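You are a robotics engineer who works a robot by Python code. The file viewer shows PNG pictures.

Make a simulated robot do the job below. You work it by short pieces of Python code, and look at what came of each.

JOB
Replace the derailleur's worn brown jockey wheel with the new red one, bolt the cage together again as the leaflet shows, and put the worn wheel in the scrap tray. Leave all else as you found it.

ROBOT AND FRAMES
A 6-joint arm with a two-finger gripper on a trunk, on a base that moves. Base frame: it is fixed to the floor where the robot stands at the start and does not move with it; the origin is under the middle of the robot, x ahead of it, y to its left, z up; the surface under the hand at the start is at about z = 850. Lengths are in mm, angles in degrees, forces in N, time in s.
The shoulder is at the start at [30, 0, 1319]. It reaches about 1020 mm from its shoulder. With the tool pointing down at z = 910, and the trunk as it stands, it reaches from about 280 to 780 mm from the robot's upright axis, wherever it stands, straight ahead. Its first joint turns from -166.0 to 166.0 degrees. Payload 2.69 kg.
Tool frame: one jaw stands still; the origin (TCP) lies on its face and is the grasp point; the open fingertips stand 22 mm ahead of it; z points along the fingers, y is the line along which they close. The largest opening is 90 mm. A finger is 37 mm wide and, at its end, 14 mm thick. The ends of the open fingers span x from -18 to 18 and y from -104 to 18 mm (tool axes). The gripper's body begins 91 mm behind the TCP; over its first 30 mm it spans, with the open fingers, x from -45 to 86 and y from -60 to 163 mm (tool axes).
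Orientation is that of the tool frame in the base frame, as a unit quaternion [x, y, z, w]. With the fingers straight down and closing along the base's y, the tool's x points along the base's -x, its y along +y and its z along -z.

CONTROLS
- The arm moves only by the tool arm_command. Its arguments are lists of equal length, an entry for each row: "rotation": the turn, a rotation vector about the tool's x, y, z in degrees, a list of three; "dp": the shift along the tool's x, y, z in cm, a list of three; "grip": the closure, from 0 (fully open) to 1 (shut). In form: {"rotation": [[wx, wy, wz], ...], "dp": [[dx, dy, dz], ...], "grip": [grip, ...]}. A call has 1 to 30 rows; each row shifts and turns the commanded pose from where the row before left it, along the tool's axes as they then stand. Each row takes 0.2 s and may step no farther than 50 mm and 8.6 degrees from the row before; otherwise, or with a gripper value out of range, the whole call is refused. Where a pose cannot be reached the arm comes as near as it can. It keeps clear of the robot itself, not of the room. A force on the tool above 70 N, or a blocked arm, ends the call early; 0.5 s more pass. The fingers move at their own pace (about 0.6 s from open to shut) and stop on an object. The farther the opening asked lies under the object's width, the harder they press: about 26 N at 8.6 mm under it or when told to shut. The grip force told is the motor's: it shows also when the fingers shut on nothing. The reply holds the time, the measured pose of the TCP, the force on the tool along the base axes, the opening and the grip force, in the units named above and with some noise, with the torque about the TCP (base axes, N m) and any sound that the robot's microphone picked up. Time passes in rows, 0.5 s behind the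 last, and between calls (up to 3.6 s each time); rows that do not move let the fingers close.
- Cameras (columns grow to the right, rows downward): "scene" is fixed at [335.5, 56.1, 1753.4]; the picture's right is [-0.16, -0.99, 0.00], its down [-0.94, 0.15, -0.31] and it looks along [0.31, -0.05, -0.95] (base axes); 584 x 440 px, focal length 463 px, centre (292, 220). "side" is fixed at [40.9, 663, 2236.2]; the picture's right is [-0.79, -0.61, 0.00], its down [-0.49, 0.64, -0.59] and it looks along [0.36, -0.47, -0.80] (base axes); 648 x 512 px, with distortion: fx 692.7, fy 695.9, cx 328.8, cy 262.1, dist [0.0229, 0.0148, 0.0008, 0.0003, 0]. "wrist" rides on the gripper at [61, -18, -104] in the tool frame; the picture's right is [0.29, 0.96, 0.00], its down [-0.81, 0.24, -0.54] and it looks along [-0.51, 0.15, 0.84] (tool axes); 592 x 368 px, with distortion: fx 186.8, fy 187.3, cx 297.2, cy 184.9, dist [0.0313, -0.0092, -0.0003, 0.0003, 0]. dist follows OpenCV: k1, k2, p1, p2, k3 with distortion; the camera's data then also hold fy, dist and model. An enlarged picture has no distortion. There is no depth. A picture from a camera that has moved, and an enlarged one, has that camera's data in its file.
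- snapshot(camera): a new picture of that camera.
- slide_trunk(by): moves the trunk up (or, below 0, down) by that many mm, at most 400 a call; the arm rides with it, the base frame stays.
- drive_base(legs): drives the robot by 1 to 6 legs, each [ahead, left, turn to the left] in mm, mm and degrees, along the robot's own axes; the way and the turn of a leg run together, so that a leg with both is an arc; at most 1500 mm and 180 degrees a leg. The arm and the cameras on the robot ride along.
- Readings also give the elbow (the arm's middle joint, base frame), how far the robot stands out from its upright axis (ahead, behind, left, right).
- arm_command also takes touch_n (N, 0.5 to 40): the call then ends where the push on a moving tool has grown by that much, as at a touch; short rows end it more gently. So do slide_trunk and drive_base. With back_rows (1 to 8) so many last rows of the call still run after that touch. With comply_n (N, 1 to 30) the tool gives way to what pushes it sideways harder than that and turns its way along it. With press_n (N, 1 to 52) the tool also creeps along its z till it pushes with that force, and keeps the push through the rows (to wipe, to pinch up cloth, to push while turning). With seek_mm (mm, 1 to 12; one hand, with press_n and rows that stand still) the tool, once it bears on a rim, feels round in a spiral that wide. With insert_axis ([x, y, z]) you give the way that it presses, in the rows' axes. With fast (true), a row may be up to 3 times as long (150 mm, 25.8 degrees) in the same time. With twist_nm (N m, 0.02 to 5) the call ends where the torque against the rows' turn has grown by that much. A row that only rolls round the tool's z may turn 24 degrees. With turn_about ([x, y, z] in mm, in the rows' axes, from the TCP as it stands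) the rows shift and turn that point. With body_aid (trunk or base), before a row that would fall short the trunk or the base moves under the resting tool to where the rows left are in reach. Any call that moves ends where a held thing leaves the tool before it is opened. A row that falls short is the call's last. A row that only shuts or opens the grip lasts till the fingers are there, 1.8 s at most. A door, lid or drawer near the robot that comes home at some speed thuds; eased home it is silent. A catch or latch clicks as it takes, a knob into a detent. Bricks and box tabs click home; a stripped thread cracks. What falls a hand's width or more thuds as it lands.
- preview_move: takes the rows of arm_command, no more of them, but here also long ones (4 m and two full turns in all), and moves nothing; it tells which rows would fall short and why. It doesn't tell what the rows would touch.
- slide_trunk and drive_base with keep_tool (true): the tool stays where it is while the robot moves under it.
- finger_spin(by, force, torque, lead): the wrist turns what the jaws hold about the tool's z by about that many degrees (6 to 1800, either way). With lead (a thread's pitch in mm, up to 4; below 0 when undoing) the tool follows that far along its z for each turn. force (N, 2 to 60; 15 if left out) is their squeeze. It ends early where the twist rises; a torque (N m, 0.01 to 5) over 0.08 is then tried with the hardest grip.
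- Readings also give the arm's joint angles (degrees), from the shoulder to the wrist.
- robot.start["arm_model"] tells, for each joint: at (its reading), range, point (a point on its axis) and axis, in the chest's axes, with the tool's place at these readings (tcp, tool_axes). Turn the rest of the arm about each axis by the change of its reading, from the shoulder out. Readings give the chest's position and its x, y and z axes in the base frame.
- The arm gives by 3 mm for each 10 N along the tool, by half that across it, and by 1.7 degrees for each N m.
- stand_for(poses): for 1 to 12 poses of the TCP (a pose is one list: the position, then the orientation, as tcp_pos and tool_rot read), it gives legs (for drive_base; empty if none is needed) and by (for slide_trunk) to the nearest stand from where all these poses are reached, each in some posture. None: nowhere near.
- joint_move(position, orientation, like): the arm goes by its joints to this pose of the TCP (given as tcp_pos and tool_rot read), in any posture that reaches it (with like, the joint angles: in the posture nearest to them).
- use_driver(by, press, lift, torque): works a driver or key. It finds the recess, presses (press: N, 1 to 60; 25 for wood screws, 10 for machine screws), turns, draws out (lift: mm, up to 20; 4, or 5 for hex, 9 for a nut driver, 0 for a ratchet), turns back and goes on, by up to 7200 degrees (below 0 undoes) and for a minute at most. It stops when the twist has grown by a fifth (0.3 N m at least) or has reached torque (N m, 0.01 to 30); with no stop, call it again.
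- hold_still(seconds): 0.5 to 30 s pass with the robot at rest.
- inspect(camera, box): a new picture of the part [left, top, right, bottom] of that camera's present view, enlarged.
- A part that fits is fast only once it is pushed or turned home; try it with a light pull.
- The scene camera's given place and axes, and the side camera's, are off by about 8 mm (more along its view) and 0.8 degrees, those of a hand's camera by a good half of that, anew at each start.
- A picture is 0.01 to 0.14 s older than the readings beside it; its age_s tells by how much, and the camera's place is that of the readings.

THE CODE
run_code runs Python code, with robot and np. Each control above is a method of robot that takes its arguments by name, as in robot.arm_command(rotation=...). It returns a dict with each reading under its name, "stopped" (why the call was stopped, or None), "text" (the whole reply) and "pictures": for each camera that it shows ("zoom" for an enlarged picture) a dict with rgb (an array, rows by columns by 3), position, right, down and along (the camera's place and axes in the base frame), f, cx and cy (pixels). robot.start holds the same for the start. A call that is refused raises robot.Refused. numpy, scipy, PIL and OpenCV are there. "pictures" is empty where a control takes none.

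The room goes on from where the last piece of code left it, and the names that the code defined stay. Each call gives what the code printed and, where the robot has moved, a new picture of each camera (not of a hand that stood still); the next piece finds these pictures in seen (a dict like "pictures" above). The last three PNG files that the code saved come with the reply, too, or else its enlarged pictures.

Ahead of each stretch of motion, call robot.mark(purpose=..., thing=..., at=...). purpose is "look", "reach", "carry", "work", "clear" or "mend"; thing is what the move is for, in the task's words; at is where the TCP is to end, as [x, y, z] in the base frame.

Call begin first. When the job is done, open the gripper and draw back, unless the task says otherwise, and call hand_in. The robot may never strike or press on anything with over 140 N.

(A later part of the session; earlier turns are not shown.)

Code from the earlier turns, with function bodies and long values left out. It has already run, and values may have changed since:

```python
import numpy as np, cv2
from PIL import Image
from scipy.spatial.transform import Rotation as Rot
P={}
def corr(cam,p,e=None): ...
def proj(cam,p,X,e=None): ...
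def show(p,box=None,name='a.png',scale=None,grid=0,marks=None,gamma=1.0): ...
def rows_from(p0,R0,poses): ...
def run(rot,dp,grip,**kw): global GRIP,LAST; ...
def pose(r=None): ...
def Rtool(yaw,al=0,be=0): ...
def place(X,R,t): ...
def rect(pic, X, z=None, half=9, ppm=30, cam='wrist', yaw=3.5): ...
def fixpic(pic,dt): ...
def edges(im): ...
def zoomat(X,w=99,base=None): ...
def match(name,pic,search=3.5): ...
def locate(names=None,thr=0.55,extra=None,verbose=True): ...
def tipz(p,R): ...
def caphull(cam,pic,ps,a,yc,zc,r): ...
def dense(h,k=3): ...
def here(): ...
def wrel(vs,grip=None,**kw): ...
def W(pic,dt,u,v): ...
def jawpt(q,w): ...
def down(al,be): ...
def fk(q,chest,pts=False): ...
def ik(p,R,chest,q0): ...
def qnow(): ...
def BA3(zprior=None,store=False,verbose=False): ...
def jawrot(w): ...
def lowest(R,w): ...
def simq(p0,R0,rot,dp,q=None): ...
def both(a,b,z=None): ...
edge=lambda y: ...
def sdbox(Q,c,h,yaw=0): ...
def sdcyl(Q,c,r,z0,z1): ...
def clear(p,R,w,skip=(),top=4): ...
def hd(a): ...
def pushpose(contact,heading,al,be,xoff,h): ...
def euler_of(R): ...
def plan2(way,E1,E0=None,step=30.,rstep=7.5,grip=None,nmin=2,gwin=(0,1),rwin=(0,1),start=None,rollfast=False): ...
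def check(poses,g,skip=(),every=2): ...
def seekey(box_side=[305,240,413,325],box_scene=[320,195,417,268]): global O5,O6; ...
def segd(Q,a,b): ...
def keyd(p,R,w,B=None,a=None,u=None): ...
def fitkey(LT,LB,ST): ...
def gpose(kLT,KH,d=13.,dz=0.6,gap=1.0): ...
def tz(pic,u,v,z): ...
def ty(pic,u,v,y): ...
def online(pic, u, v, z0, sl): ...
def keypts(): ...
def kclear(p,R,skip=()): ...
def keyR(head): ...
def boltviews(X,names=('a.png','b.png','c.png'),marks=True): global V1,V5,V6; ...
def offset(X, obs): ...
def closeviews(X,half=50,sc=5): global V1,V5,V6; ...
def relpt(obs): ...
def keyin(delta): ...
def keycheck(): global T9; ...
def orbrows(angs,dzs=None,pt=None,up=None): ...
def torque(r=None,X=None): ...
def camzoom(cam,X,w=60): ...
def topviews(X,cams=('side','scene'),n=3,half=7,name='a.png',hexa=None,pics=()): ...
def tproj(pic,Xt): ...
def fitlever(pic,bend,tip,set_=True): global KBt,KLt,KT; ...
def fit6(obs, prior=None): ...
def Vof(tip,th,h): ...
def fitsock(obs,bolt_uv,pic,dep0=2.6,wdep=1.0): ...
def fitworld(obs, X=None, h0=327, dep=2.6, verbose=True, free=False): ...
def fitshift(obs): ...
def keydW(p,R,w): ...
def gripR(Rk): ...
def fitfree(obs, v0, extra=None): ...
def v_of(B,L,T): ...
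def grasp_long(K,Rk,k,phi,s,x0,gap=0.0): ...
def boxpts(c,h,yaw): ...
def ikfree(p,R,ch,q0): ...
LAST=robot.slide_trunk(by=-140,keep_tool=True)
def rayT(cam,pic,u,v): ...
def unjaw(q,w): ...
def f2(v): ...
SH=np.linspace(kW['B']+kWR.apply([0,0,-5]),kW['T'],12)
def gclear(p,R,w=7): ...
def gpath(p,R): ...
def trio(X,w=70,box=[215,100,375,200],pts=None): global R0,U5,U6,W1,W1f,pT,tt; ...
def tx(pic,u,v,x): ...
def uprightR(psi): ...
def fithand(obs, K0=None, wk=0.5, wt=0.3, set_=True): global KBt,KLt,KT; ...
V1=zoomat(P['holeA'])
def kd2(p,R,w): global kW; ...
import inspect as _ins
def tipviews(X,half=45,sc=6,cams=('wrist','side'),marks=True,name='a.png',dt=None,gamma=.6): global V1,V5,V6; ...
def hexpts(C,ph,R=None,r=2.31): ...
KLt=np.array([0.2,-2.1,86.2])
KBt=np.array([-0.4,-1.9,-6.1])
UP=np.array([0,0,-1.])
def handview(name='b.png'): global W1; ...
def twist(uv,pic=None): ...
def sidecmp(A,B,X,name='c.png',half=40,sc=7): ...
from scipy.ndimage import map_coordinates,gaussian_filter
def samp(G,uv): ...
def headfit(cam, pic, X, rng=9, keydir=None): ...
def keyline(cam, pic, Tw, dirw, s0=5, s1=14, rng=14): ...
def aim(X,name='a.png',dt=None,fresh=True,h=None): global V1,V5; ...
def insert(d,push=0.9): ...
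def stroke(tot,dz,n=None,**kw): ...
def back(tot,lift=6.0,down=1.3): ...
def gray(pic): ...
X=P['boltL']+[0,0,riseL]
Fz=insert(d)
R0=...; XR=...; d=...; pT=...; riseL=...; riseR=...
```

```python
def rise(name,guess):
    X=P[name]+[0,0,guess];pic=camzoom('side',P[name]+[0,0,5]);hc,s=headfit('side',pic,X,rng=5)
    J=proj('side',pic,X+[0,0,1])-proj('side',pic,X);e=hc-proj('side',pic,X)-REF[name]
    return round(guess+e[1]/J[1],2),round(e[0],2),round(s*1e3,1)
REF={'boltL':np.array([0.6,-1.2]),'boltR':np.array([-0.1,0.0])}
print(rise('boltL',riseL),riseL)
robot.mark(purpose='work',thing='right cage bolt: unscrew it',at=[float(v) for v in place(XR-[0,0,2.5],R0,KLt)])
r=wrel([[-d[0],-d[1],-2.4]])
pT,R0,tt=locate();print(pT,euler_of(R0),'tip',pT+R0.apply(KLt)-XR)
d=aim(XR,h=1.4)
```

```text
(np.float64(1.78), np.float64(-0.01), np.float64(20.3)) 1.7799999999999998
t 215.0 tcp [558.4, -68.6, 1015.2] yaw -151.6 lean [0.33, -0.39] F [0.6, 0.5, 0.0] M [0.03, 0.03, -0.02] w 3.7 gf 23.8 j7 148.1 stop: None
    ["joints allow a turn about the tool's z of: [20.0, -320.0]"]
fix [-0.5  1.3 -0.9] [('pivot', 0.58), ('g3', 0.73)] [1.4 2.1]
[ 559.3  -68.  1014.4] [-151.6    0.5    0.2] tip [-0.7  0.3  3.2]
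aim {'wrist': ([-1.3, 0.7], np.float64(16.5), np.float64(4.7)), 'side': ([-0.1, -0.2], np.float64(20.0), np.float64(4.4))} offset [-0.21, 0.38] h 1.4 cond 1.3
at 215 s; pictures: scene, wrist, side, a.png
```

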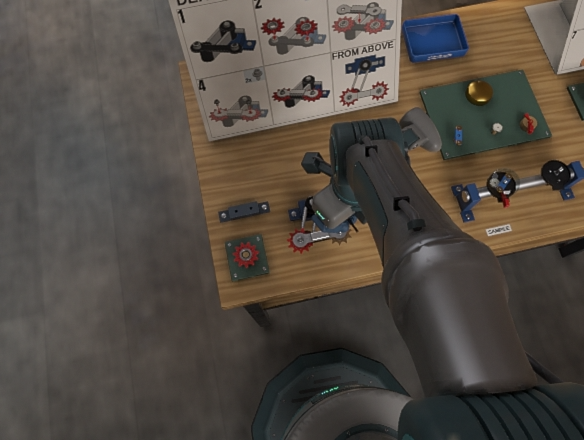

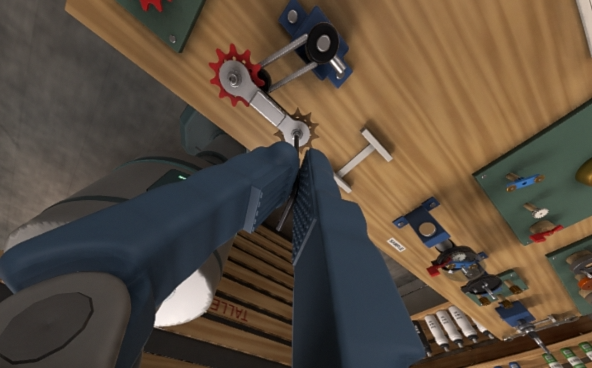

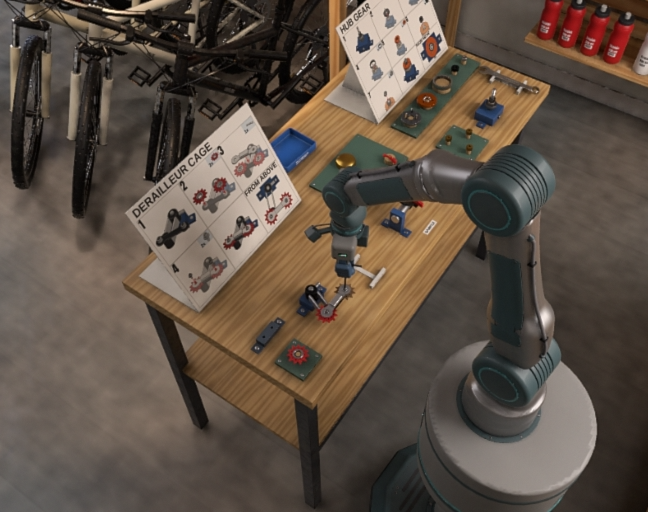

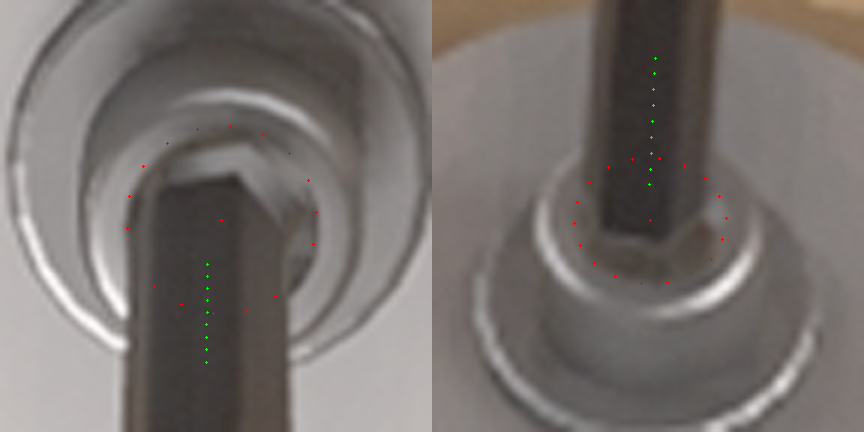

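```python
HOV=1.6
def cycle(name,sgn,d,rs,push=0.9):
    Fz=insert(d,push)
    if Fz>6: print('not seated');return None,rs,False
    stroke(sgn*310,sgn*0.667);F2=LAST['wrist_force'][2]
    back(-sgn*310,lift=6.0,down=6.0-(HOV+2.5+push))
    m=rise(name,rs+sgn*0.667);print('rise',m,'expected',round(rs+sgn*0.667,2))
    ok=abs(m[0]-rs-sgn*0.667)<0.22 and abs(m[1])<0.8
    rs=rs+sgn*0.667 if ok else m[0]
    global pT,R0,tt
    pT,R0,tt=locate(verbose=False)
    d=aim(P[name]+[0,0,rs],h=HOV)
    return d,rs,ok and np.hypot(*d[:2])<1.0
d[2]=2.0
for i in range(3):
    d,riseR,ok=cycle('boltR',1,d,riseR)
    if not ok: break
handview()
```

```text
t 216.3 tcp [559.6, -68.6, 1009.9] yaw -151.5 lean [0.31, -0.28] F [-0.4, -0.5, 0.0] M [0.0, 0.05, -0.02] w 3.7 gf 23.5 j7 148.0 stop: None
    ['mean force: [-0.29, 0.09, 0.58]', "joints allow a turn about the tool's z of: [20.0, -320.0]"]
t 219.4 tcp [557.7, -68.7, 1009.8] yaw 158.4 lean [-0.11, 0.02] F [1.4, -0.6, -2.6] M [0.04, -0.08, 0.0] w 3.7 gf 23.8 j7 -162.3 stop: None
    ["joints allow a turn about the tool's z of: [330.0, -10.0]"]
t 222.6 tcp [559.7, -68.4, 1015.3] yaw -151.1 lean [0.36, -0.5] F [0.7, 0.3, -0.4] M [0.0, -0.03, -0.02] w 3.7 gf 24.0 j7 147.8 stop: None
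    ["joints allow a turn about the tool's z of: [20.0, -320.0]"]
rise (np.float64(0.91), np.float64(0.01), np.float64(19.9)) expected 0.85
aim {'wrist': ([-0.9, 2.4], np.float64(11.1), np.float64(4.8)), 'side': ([-0.1, -0.2], np.float64(19.9), np.float64(4.4))} offset [-0.37, -0.32] h 1.6 cond 1.3
t 223.9 tcp [559.5, -68.9, 1010.1] yaw -151.1 lean [0.14, -0.08] F [-1.4, -1.2, -0.3] M [-0.12, 0.11, 0.01] w 3.7 gf 23.6 j7 147.4 stop: None
    ['mean force: [-0.93, -1.01, 2.33]', "joints allow a turn about the tool's z of: [20.0, -320.0]"]
t 227.1 tcp [558.5, -68.6, 1011.7] yaw 158.1 lean [0.2, -0.16] F [0.8, 1.1, -2.2] M [-0.01, 0.0, 0.0] w 3.7 gf 23.7 j7 -161.9 stop: None
    ["joints allow a turn about the tool's z of: [330.0, -10.0]"]
t 230.5 tcp [559.9, -68.9, 1016.8] yaw -151.3 lean [0.42, -0.25] F [-0.4, -0.7, 0.7] M [0.0, -0.01, -0.05] w 3.7 gf 23.5 j7 147.8 stop: None
    ["joints allow a turn about the tool's z of: [20.0, -320.0]"]
rise (np.float64(1.61), np.float64(0.0), np.float64(19.5)) expected 1.51
aim {'wrist': ([1.0, 4.1], np.float64(11.9), np.float64(4.9)), 'side': ([-0.1, -0.2], np.float64(19.7), np.float64(4.5))} offset [-0.01, 0.76] h 1.6 cond 1.3
t 231.8 tcp [560.0, -69.5, 1015.1] yaw -151.0 lean [0.2, -0.3] F [-1.3, 0.8, 3.0] M [0.01, 0.08, 0.01] w 3.7 gf 23.7 j7 147.6 stop: None
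    ['mean force: [-1.25, -0.32, 3.06]', "joints allow a turn about the tool's z of: [20.0, -320.0]"]
t 234.8 tcp [558.5, -69.0, 1013.2] yaw 159.0 lean [0.18, -0.27] F [0.0, 0.0, 3.6] M [0.04, 0.0, 0.01] w 3.7 gf 23.2 j7 -162.6 stop: None
    ["joints allow a turn about the tool's z of: [330.0, -10.0]"]
t 238.1 tcp [559.5, -69.1, 1017.4] yaw -150.8 lean [0.25, -0.05] F [0.1, 0.4, 0.0] M [-0.01, 0.01, 0.03] w 3.7 gf 24.0 j7 146.8 stop: None
    ["joints allow a turn about the tool's z of: [20.0, -320.0]"]
rise (np.float64(2.06), np.float64(-0.05), np.float64(20.5)) expected 2.18
aim {'wrist': ([1.0, 1.7], np.float64(10.4), np.float64(4.7)), 'side': ([-0.1, 0.3], np.float64(20.4), np.float64(4.4))} offset [-0.31, -1.23] h 1.6 cond 1.3
at 238 s; pictures: scene, wrist, side, a.png, b.png
```

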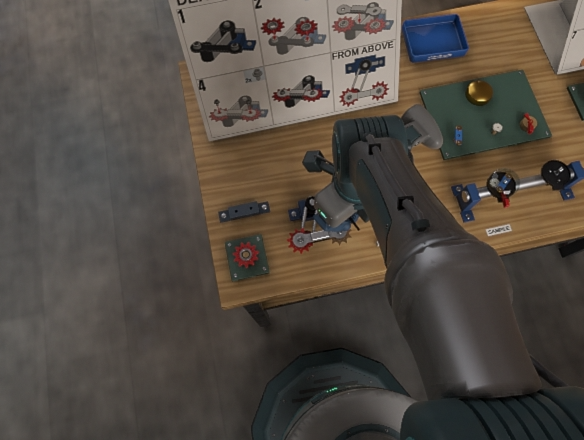

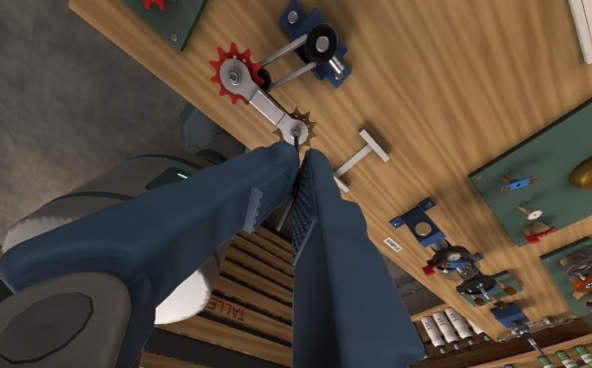

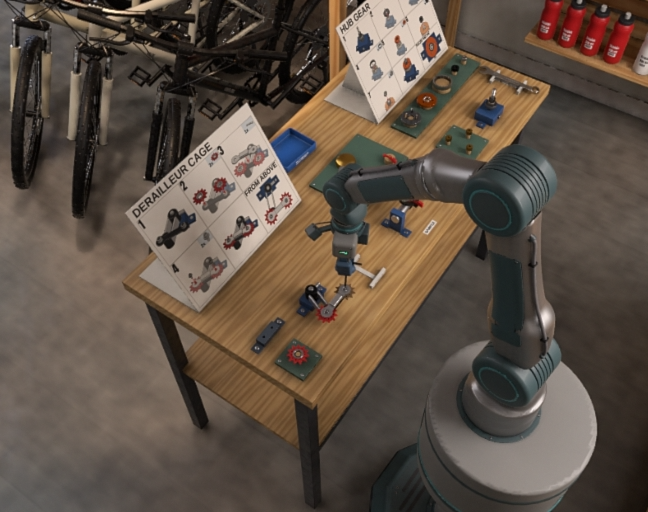

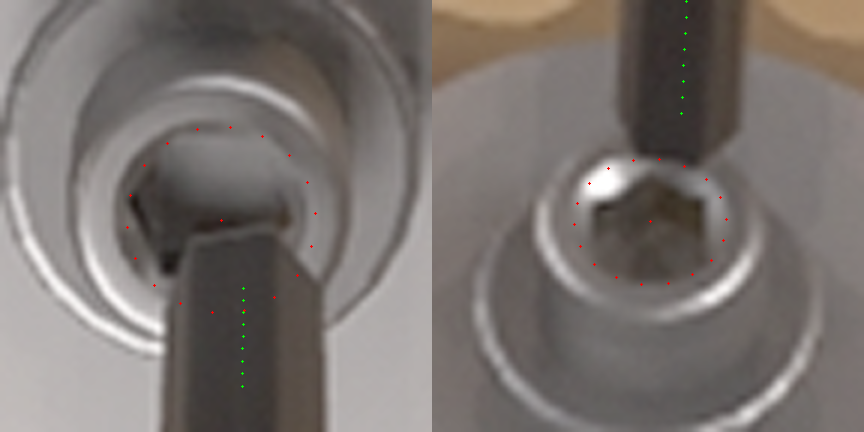

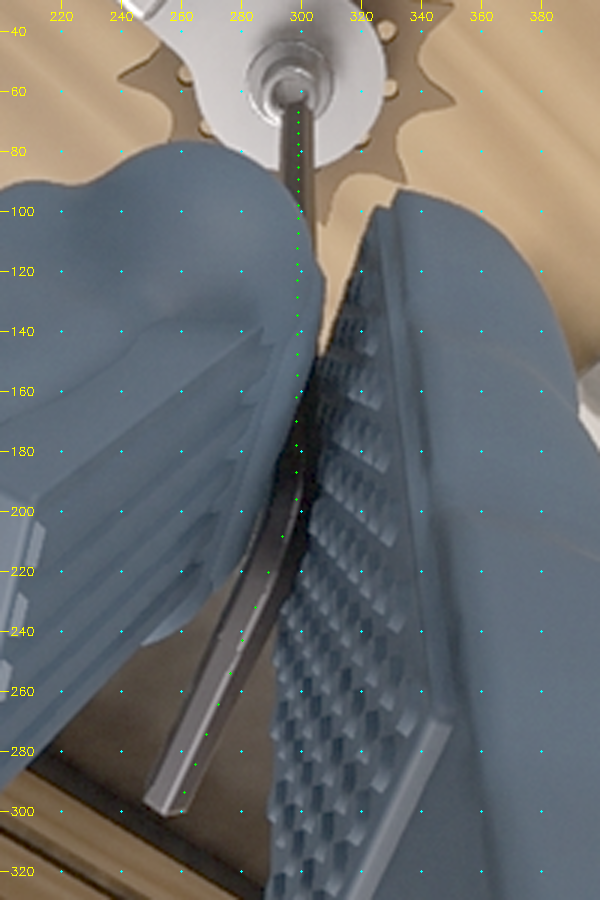

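```python
TW=4.0
def tipheight(X,dxy,pics,ph,hs=np.arange(-0.5,8,0.1)):
    tot=np.zeros(len(hs));each=[]
    for cam,pic,sh in pics:
        G=gray(pic);o=corr(cam,pic)[0]-X;o[2]=0;o/=np.linalg.norm(o);sc=[]
        V=[hd(ph+60*k)*2.31 for k in range(7)];E=[]
        for k in range(6):
            n=hd(ph+60*k+30)
            if n@o>0.3:
                for t in np.linspace(.15,.85,5): E.append((V[k]*(1-t)+V[k+1]*t,n))
        A=np.array([e[0] for e in E]);N=np.array([e[1] for e in E])
        for h in hs:
            C=X+[dxy[0],dxy[1],h]+A
            sc.append((samp(G,proj(cam,pic,C+N*.3)+sh)-samp(G,proj(cam,pic,C-N*.3)+sh)).mean())
        tot+=sc;each.append(round(float(hs[np.argmax(sc)]),1))
    return float(hs[np.argmax(tot)]),each
def aim(X,name='a.png',dt=None,fresh=True,h=None,hexa=None,quiet=False):
    global V1,V5,SH
    p,R=pose();dt=tt if dt is None else dt
    Tw=p+dt+R.apply(KLt);dirw=R.apply(KBt-KLt);dirw/=np.linalg.norm(dirw);ph=euler_of(R)[0]-TW
    if fresh: V1=zoomat(X);V5=camzoom('side',X+[0,0,5])
    rows=[];ims=[];hs={};pics=[]
    for cam,pic in (('wrist',fixpic(V1,dt)),('side',V5)):
        hc,s=headfit(cam,pic,X);kc,n,wd=keyline(cam,pic,Tw,dirw);sh=hc-proj(cam,pic,X);hs[cam]=sh.round(1).tolist(),round(float(s)*1e3,1),round(float(wd),1)
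        J=np.column_stack([proj(cam,pic,X+e)-proj(cam,pic,X) for e in np.eye(3)])
        rows.append((n@J,n@(kc-hc)));pics.append((cam,pic,sh))
    h=(Tw-X)[2];A=np.array([a[:2] for a,b in rows]);b=np.array([b-a[2]*h for a,b in rows]);d=np.linalg.solve(A,b)
    h,each=tipheight(X,d,pics,ph);SH=pics
    for cam,pic,sh in pics:
        u,v=np.round(proj(cam,pic,X)+sh).astype(int)
        mk=[(proj(cam,pic,np.array([X+hd(a)*2.7 for a in range(0,360,20)]))+sh,(255,0,0)),(proj(cam,pic,hexpts(X+[d[0],d[1],h],ph))+sh,(0,255,0))]
        if hexa is not None: mk.append((proj(cam,pic,hexpts(X-[0,0,.5],hexa,r=2.45))+sh,(255,255,0)))
        show(pic,[u-30,v-30,u+30,v+30],'tmp.png',scale=8,gamma=.6,marks=mk);ims.append(np.array(Image.open('tmp.png')))
    import os;os.remove('tmp.png');Image.fromarray(np.hstack(ims)).save(name)
    print('aim',hs,'offset',np.round(d,2).tolist(),'h %.1f'%h,each,'key phase %.0f'%(ph%60))
    return np.r_[d,h]
riseR=2.08;XR=P['boltR']+[0,0,riseR]
d=aim(XR,fresh=False,hexa=0)
ims=[rect(fixpic(pic,[0,0,0]),XR-[0,0,.4],half=5,ppm=45,cam=cam,yaw=0) for cam,pic,sh in SH]
Image.fromarray((255*(np.hstack(ims)/255.)**.6).astype(np.uint8)).save('b.png')
```

```text
aim {'wrist': ([1.0, 1.9], 10.4, 4.7), 'side': ([-0.1, 0.0], 20.5, 4.4)} offset [-0.34, -1.26] h 5.4 [5.1, 5.4] key phase 25
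at 238 s; pictures: a.png, b.png
```

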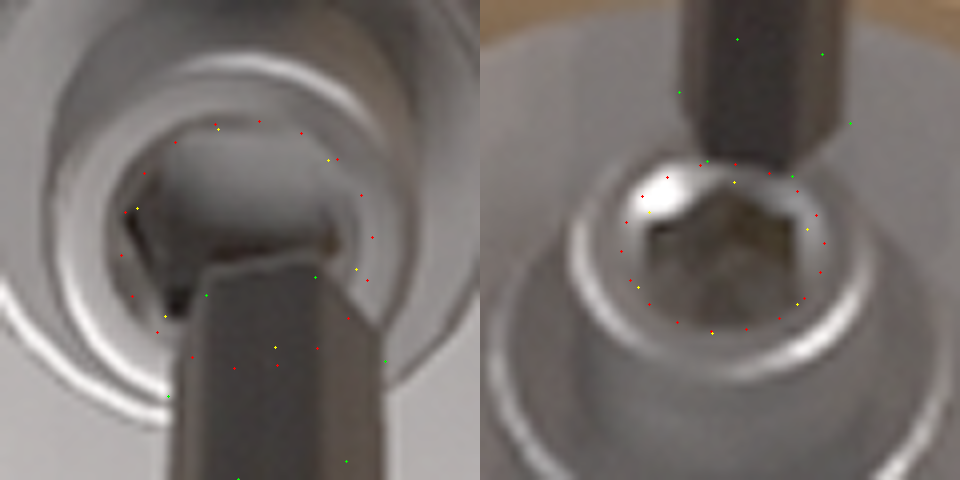

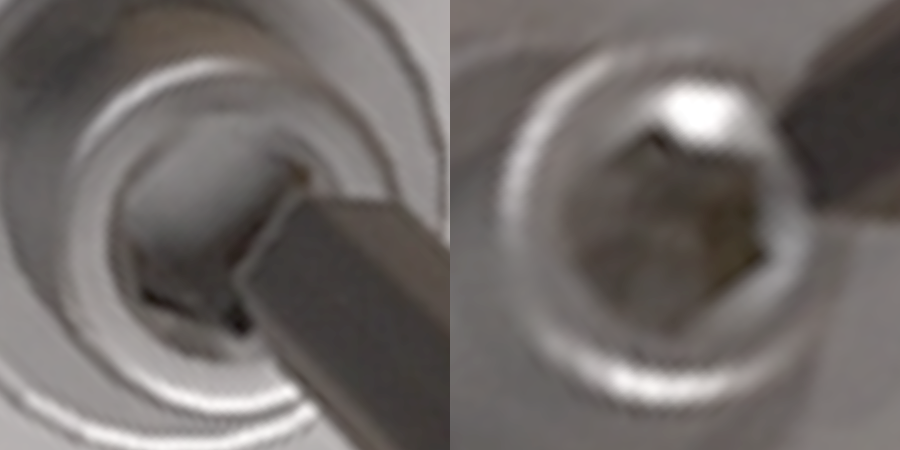

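```python
print(pT+R0.apply(KLt)-XR)
def adjust(dw,dyaw=0,n=2):
    p0,R0=pose();poses=[];T0=p0+R0.apply(KLt)
    for k in range(1,n+1):
        Rk=Rot.from_euler('z',dyaw*k/n,degrees=True)*R0;poses.append((place(T0+np.array(dw)*k/n,Rk,KLt),Rk))
    rot,dp=rows_from(p0,R0,poses);return run(rot,dp,[1.]*n,fast=bool(abs(dyaw)/n>8.5))
adjust([-d[0],-d[1],-(d[2]-1.6)],-15)
pT,R0,tt=locate();print(pT+R0.apply(KLt)-XR)
d=aim(XR,hexa=9)
```

```text
[ 0.3 -1.1  5.3]
t 238.9 tcp [559.2, -69.0, 1013.9] yaw -166.2 lean [0.13, -0.1] F [0.6, 0.3, -0.3] M [-0.03, 0.0, 0.01] w 3.7 gf 23.4 j7 162.4 stop: None
    ["joints allow a turn about the tool's z of: [10.0, -330.0]"]
fix [ 0.7 -0.7 -0.4] [('pivot', 0.62), ('g2', 0.69), ('g3', 0.75)] [4.9 0.7 1.8]
[1.3 1.  1.4]
aim {'wrist': ([0.9, 0.6], 15.1, 4.7), 'side': ([-0.1, 0.0], 21.4, 4.0)} offset [0.34, 0.74] h 0.8 [0.2, 0.9] key phase 10
at 239 s; pictures: scene, wrist, side, a.png
```

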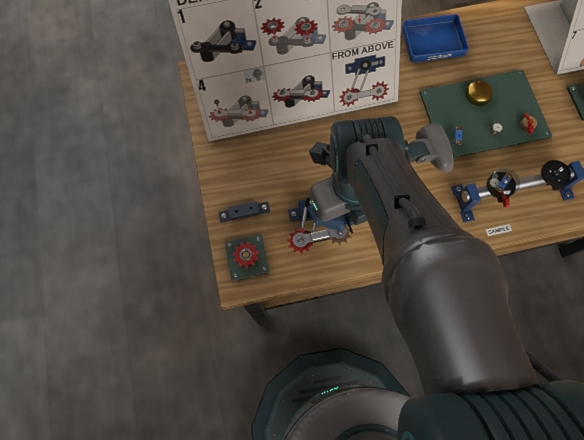

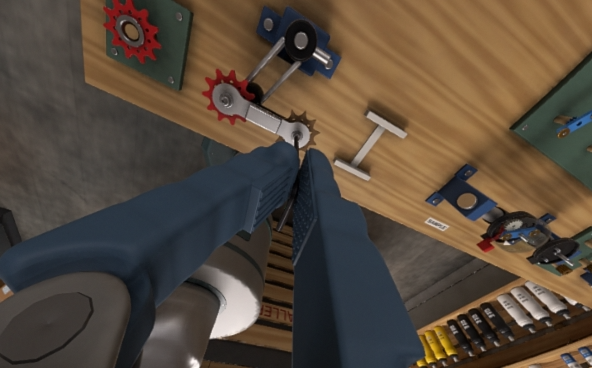

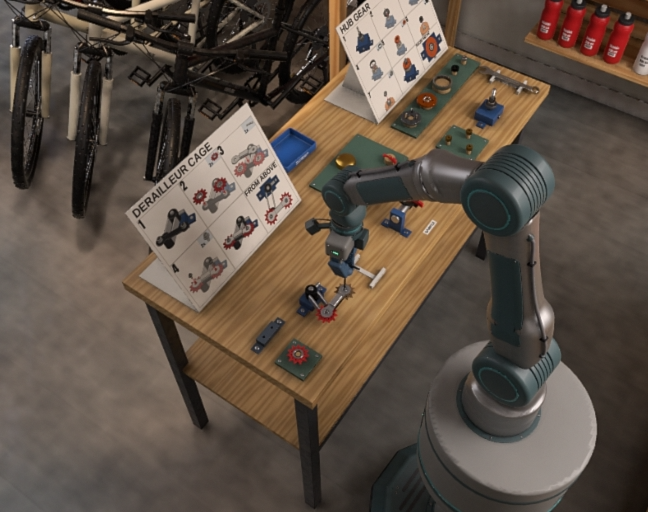

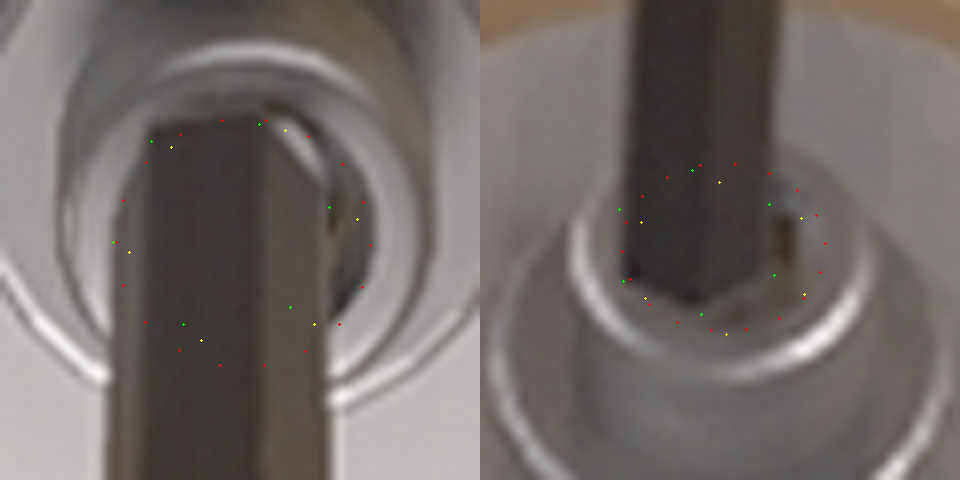

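```python
def insert(d,push=0.9,gain=0.7):
    tot=d[2]+2.5+push
    first=max(0,d[2]-1.0);rest=tot-first
    rows=[[-gain*d[0],-gain*d[1],-first]]+[[0,0,-rest/3]]*3+[[0,0,0]]*2
    r=wrel(rows);F=r.get('mean force',r['wrist_force']);return F[2]
def cycle(name,sgn,d,rs,push=0.9,tot=310,ret=310,hov=1.0):
    global pT,R0,tt
    Fz=insert(d,push)
    if Fz>6: print('not seated');return None,rs,False
    adv=sgn*0.8*(tot-10)/360
    stroke(sgn*tot,adv)
    back(-sgn*ret,lift=5.6,down=5.6-(hov+2.5+push))
    m=rise(name,rs+adv);print('rise',[float(v) for v in m],'expected',round(rs+adv,2))
    ok=abs(m[0]-rs-adv)<0.15 and abs(m[1])<0.8
    rs=float(m[0])
    pT,R0,tt=locate(verbose=False)
    d=aim(P[name]+[0,0,rs])
    return d,rs,ok and np.hypot(*d[:2])<1.2
for i in range(2):
    d,riseR,ok=cycle('boltR',1,d,riseR,tot=310 if i else 322)
    if not ok: break
handview()
```

```text
t 240.2 tcp [559.2, -69.0, 1010.6] yaw -166.0 lean [0.24, -0.09] F [0.2, 0.2, 2.1] M [-0.03, -0.03, 0.01] w 3.7 gf 23.6 j7 162.2 stop: None
    ['mean force: [0.78, -0.21, 2.12]', "joints allow a turn about the tool's z of: [10.0, -330.0]"]
t 243.3 tcp [557.4, -67.9, 1011.0] yaw 156.1 lean [0.22, -0.05] F [-0.3, 0.0, 4.0] M [0.03, 0.02, 0.01] w 3.7 gf 23.4 j7 -160.1 stop: None
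    ["joints allow a turn about the tool's z of: [330.0, -10.0]"]
t 246.7 tcp [559.7, -68.4, 1015.3] yaw -153.9 lean [0.02, -0.58] F [-0.1, 0.1, 1.0] M [0.01, 0.03, 0.0] w 3.7 gf 23.1 j7 150.7 stop: None
    ["joints allow a turn about the tool's z of: [20.0, -320.0]"]
rise [2.84, -0.03, 21.6] expected 2.77
aim {'wrist': ([-0.9, -1.0], 15.6, 4.9), 'side': ([-0.1, -0.0], 21.7, 4.4)} offset [-0.15, -0.13] h 1.4 [1.4, 1.4] key phase 22
t 248.0 tcp [560.3, -68.7, 1011.1] yaw -154.3 lean [0.08, -0.34] F [-0.4, -0.4, 3.5] M [-0.04, 0.12, -0.04] w 3.7 gf 23.5 j7 150.9 stop: None
    ['mean force: [-1.29, 0.23, 2.98]', "joints allow a turn about the tool's z of: [20.0, -320.0]"]
t 251.3 tcp [558.3, -69.0, 1013.2] yaw 155.5 lean [-0.05, -0.22] F [-1.5, 0.0, 1.4] M [0.09, 0.13, 0.0] w 3.7 gf 23.7 j7 -159.1 stop: None
    ["joints allow a turn about the tool's z of: [330.0, -10.0]"]
t 254.6 tcp [561.0, -68.0, 1016.8] yaw -153.8 lean [0.19, -0.31] F [-0.3, -0.3, 0.1] M [0.01, 0.0, 0.02] w 3.7 gf 23.5 j7 150.3 stop: None
    ["joints allow a turn about the tool's z of: [20.0, -320.0]"]
rise [3.6, -1.31, 21.4] expected 3.51
aim {'wrist': ([6.0, -1.8], 13.6, 4.8), 'side': ([-1.4, -0.0], 21.4, 4.4)} offset [-0.11, 0.63] h 0.5 [0.8, 2.6] key phase 22
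at 255 s; pictures: scene, wrist, side, a.png, b.png
```

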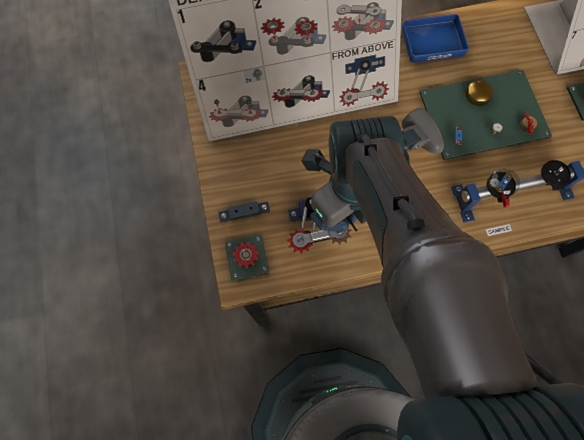

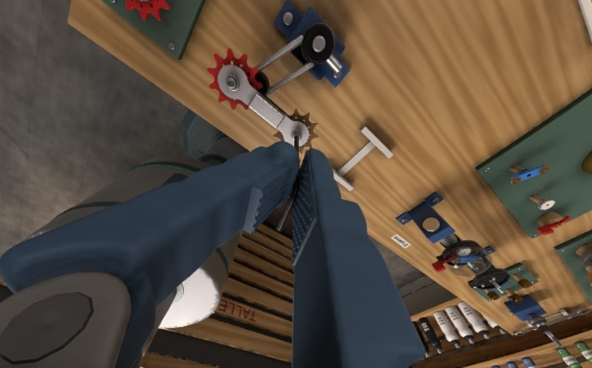

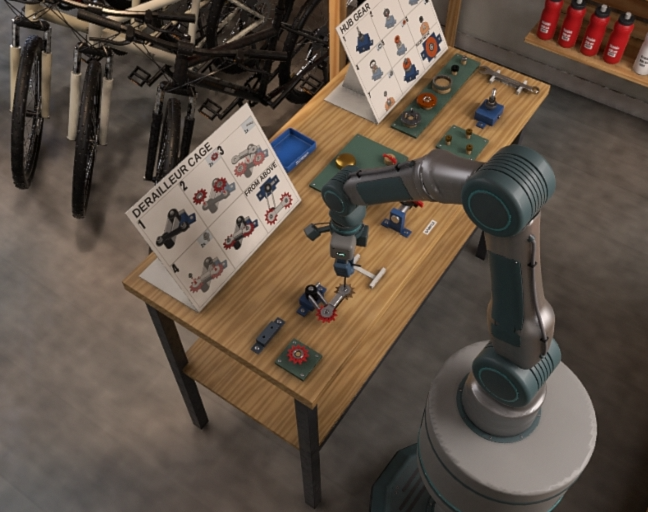

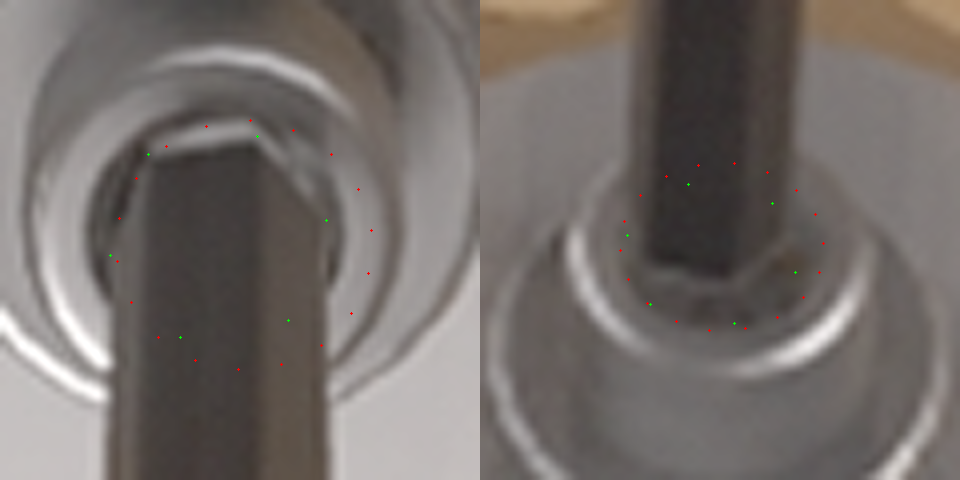

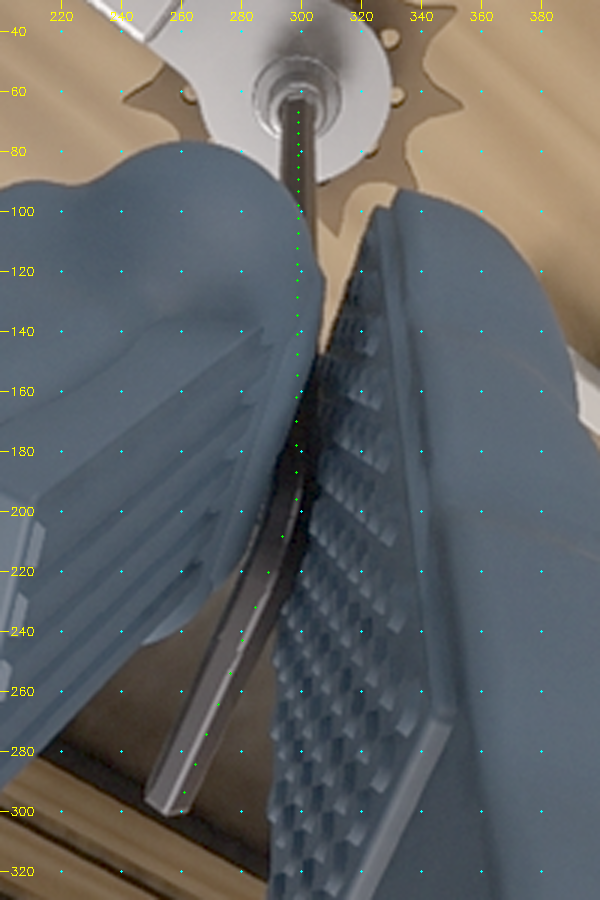

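```python
V5b=V5
Fz=insert(np.array([0,0,1.7]),push=0.7)
m0=rise('boltR',3.5);V5c=camzoom('side',P['boltR']+[0,0,5]);print(m0)
if Fz<6:
    stroke(120,0.1)
    print(rise('boltR',3.5));V5d=camzoom('side',P['boltR']+[0,0,5])
    sidecmp(V5c,V5d,P['boltR'])
```

```text
t 255.8 tcp [559.2, -68.9, 1012.2] yaw -154.3 lean [0.33, -0.4] F [-1.0, 0.8, 1.3] M [-0.02, 0.05, 0.03] w 3.7 gf 23.6 j7 150.8 stop: None
    ['mean force: [-0.41, -0.21, 0.17]', "joints allow a turn about the tool's z of: [20.0, -320.0]"]
(np.float64(3.69), np.float64(-1.6), np.float64(27.7))
t 257.5 tcp [561.4, -65.9, 1012.6] yaw -34.0 lean [0.19, -0.54] F [-0.6, -0.4, 2.9] M [-0.07, 0.06, 0.01] w 3.7 gf 23.5 j7 31.1 stop: None
    ["joints allow a turn about the tool's z of: [140.0, -200.0]"]
(np.float64(3.79), np.float64(-1.24), np.float64(27.1))
at 258 s; pictures: scene, wrist, side, c.png
```

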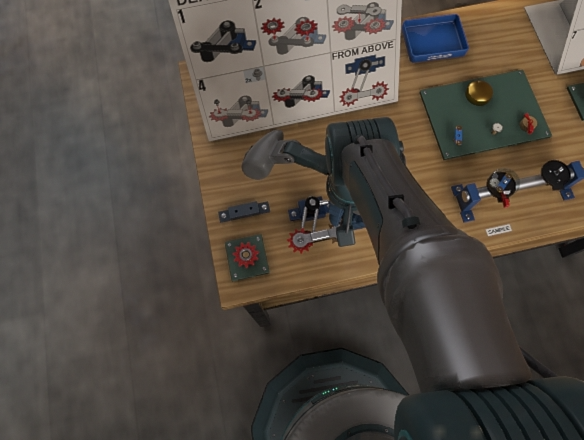

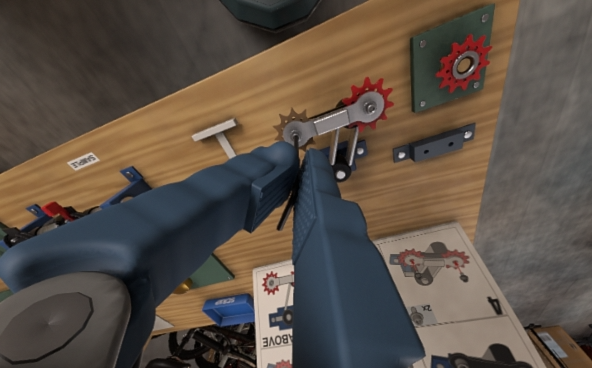

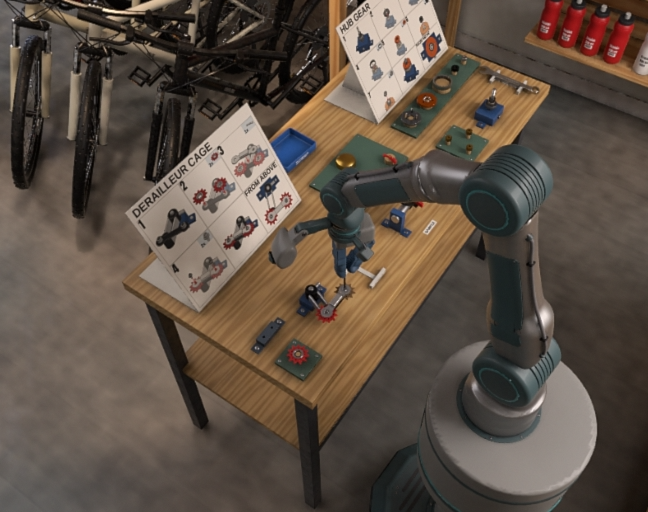

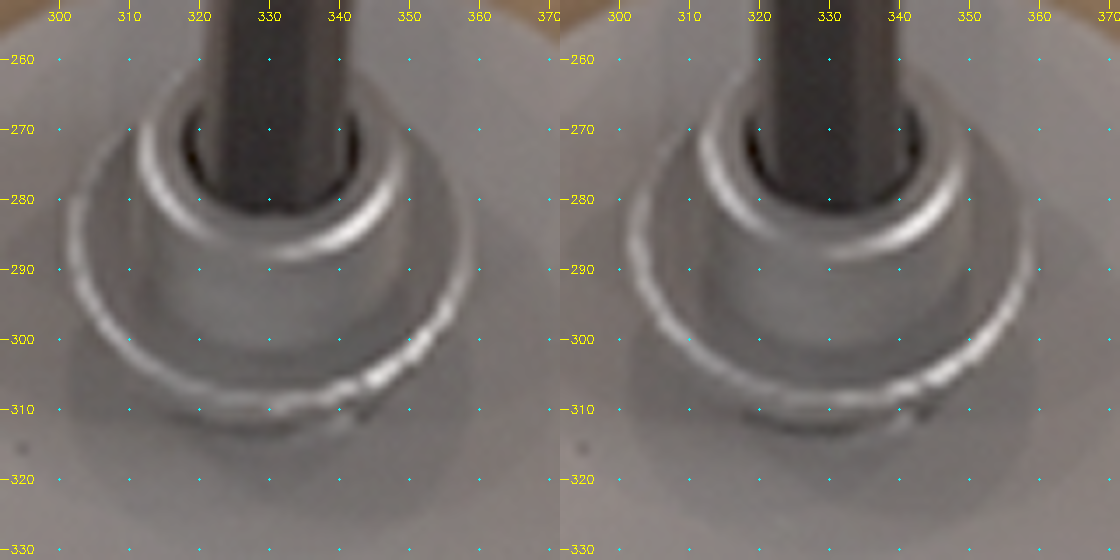

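```python
stroke(175,0.0)
print(rise('boltR',3.5));V5e=camzoom('side',P['boltR']+[0,0,5])
sidecmp(V5d,V5e,P['boltR'])
```

```text
t 259.8 tcp [557.8, -69.4, 1012.9] yaw 140.8 lean [0.58, -0.08] F [-0.6, 0.5, 4.0] M [0.03, 0.06, -0.02] w 3.7 gf 23.4 j7 -144.7 stop: None
    ["joints allow a turn about the tool's z of: [310.0, -20.0]"]
(np.float64(3.85), np.float64(-1.05), np.float64(26.9))
at 260 s; pictures: scene, wrist, side, c.png
```

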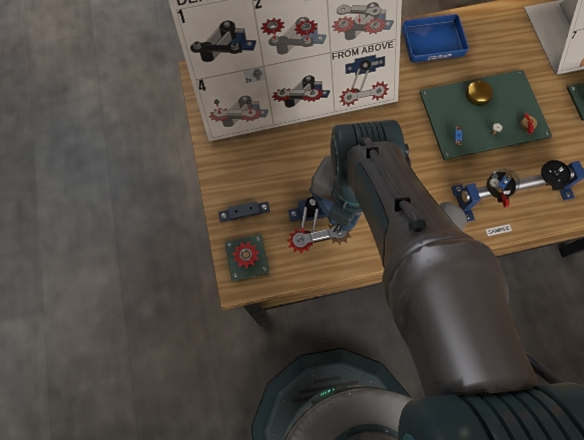

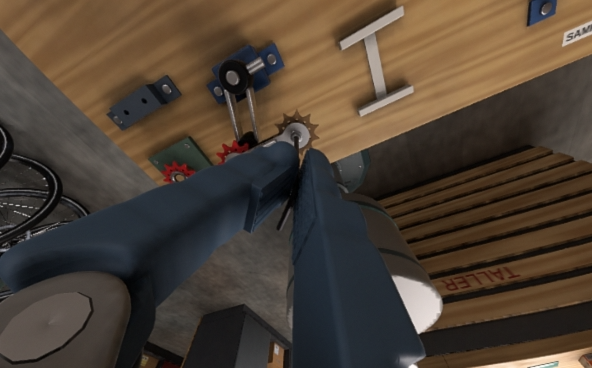

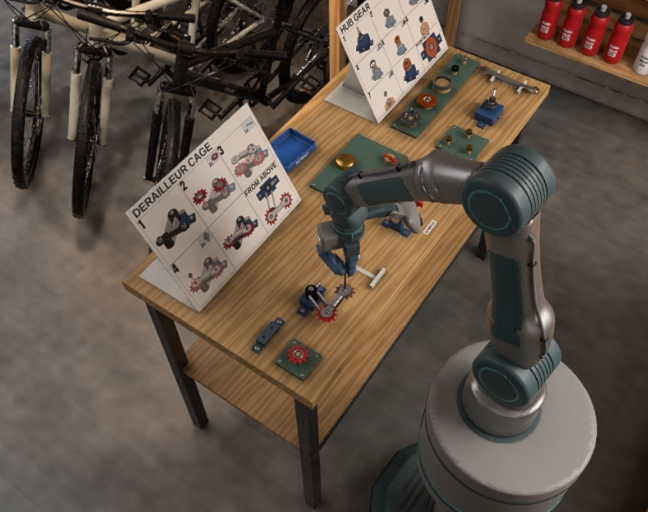

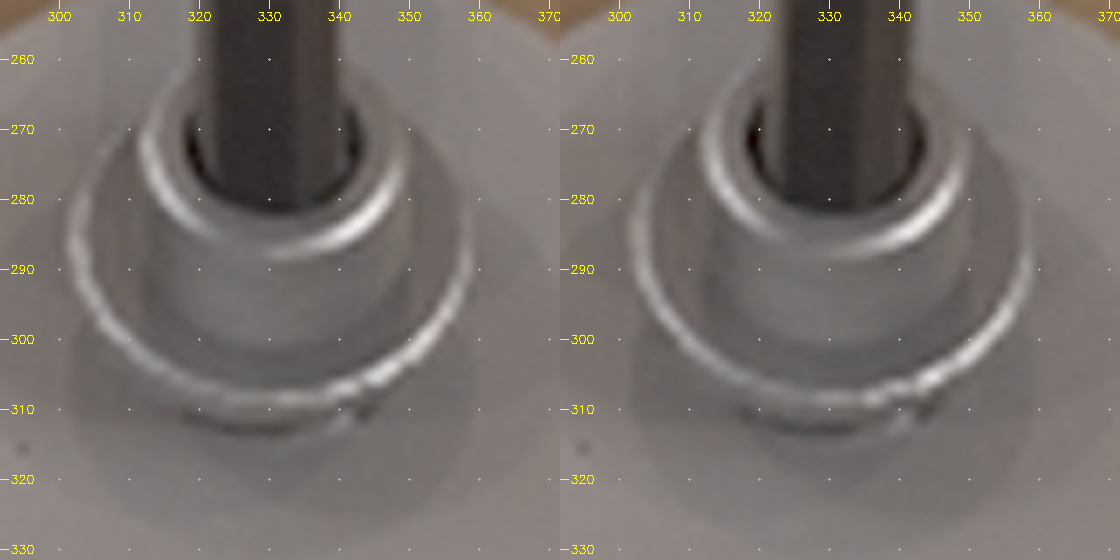

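```python
p0,R0=pose();Rg=Rtool(140,0,2.0)
pe=place(P['holeA']+[0,0,6],Rg,KLt)
robot.mark(purpose='carry',thing='hex key to the holder',at=[float(v) for v in pe])
rot0,dp0=orbrows([-3,-3,0],[1.5,2.5,5],pt=KLt,up=UP)
p1,R1=p0,R0
for a,b in zip(rot0,dp0): p1=p1+R1.apply(np.array(b)*10);R1=R1*Rot.from_rotvec(a,degrees=True)
rot,dp,g,poses=plan2([p1+[8,18,8],np.array([610,45,1020.]),np.array([642,105,985.]),pe],(140,0,2.0),start=(p1,R1),step=28)
print(check(poses,g),[kclear(p,R) for p,R in poses])
r=run(rot0+rot,dp0+dp,[1.]*(len(rot)+3))
pT,R0,tt=locate();print(pT,euler_of(R0),'tip',pT+R0.apply(KLt)-P['holeA'])
tipviews(P['holeA'],half=45,sc=6)
print(rise('boltR',3.5));V5f=camzoom('side',P['boltR']+[0,0,5])
sidecmp(V5e,V5f,P['boltR'])
```

```text
rows 11 clear (70.2, 'fix', 'holder', 10) ik err 0.0 end q [ -18.1   28.   104.8   -2.1   46.2 -120.4] min|j6| 46.0 max dq [2.9 2.7 2.4 0.2 1.5 2.5]
(70.2, 4.672563472534316e-13) [(16.9, 'headR'), (18.8, 'rib'), (23.7, 'rib'), (27.7, 'wheelL'), (34.3, 'wheelL'), (50.0, 'wheelL'), (57.9, 'holder'), (43.8, 'holder'), (30.7, 'holder'), (16.8, 'holder'), (3.6, 'holder')]
t 263.1 tcp [643.3, 123.6, 956.6] yaw 139.8 lean [1.2, -1.05] F [0.4, -0.1, -0.2] M [0.0, -0.01, 0.0] w 3.7 gf 23.5 j7 -119.8 stop: None
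    ["joints allow a turn about the tool's z of: [290.0, -50.0]"]
fix [-0.6  1.  -0.6] [('holeA', 0.65), ('holeB', 0.74), ('hldR', 0.58)] [0.1 0.2 0.3]
[643.1 123.9 955.8] [139.7  -0.    1.6] tip [-3.   2.8  3.2]
(np.float64(3.66), np.float64(-0.93), np.float64(16.9))
at 263 s; pictures: scene, wrist, side, a.png, c.png
```

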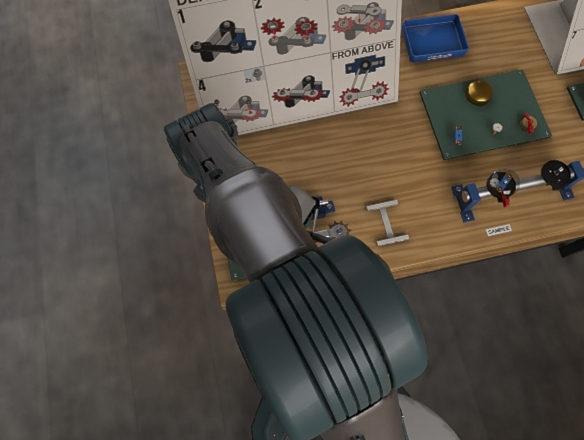

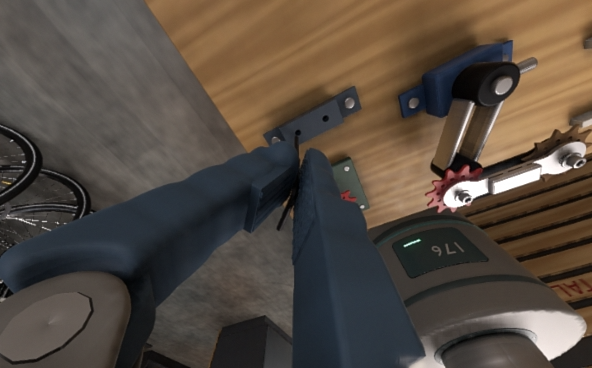

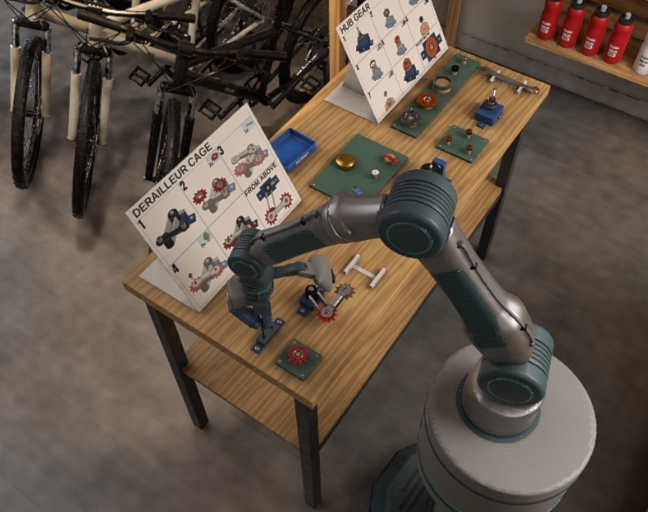

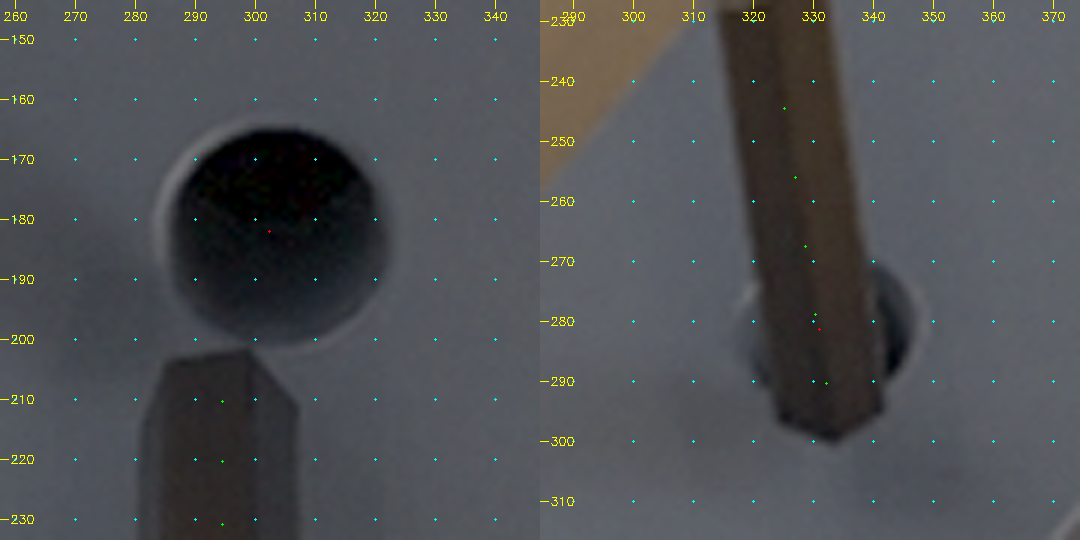

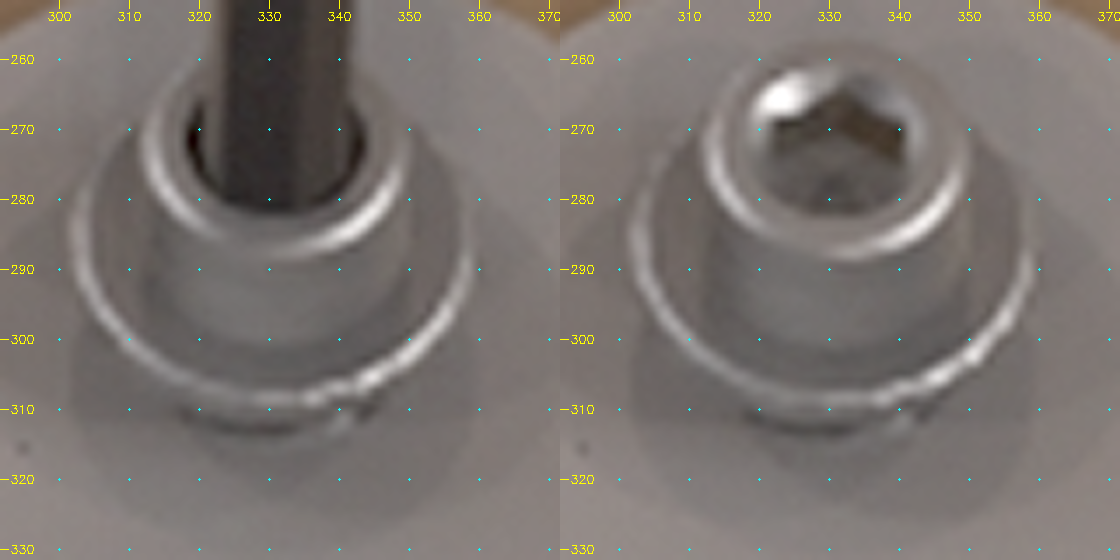

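```python
d,res=offset(P['holeA'],[('wrist',fixpic(V1,tt),np.array([304,182.5]),(294.5,213),1),('side',V5,np.array([332.3,281.5]),(332.5,292),1)]);print(d,res)
r=wrel([[-d[0]*.5,-d[1]*.5,0],[-d[0]*.4,-d[1]*.4,-(d[2]-2)]])
pT,R0,tt=locate();print(pT,euler_of(R0),'tip',pT+R0.apply(KLt)-P['holeA'])
tipviews(P['holeA'],half=35,sc=7)
```

```text
[-3.2  3.2  3.3] [-0.1 -0.   0.1 -0. ]
t 263.8 tcp [645.5, 119.4, 956.2] yaw 139.8 lean [1.2, -1.05] F [0.1, 0.4, -0.5] M [0.0, 0.0, 0.01] w 3.7 gf 24.1 j7 -120.3 stop: None
    ["joints allow a turn about the tool's z of: [290.0, -50.0]"]
fix [-0.4  0.1 -1.5] [('holeB', 0.74), ('hldR', 0.58)] [0.2 0.2]
[645.8 120.5 955.1] [139.8   0.1   1.7] tip [-0.3 -0.7  2.4]
at 264 s; pictures: scene, wrist, side, a.png
```

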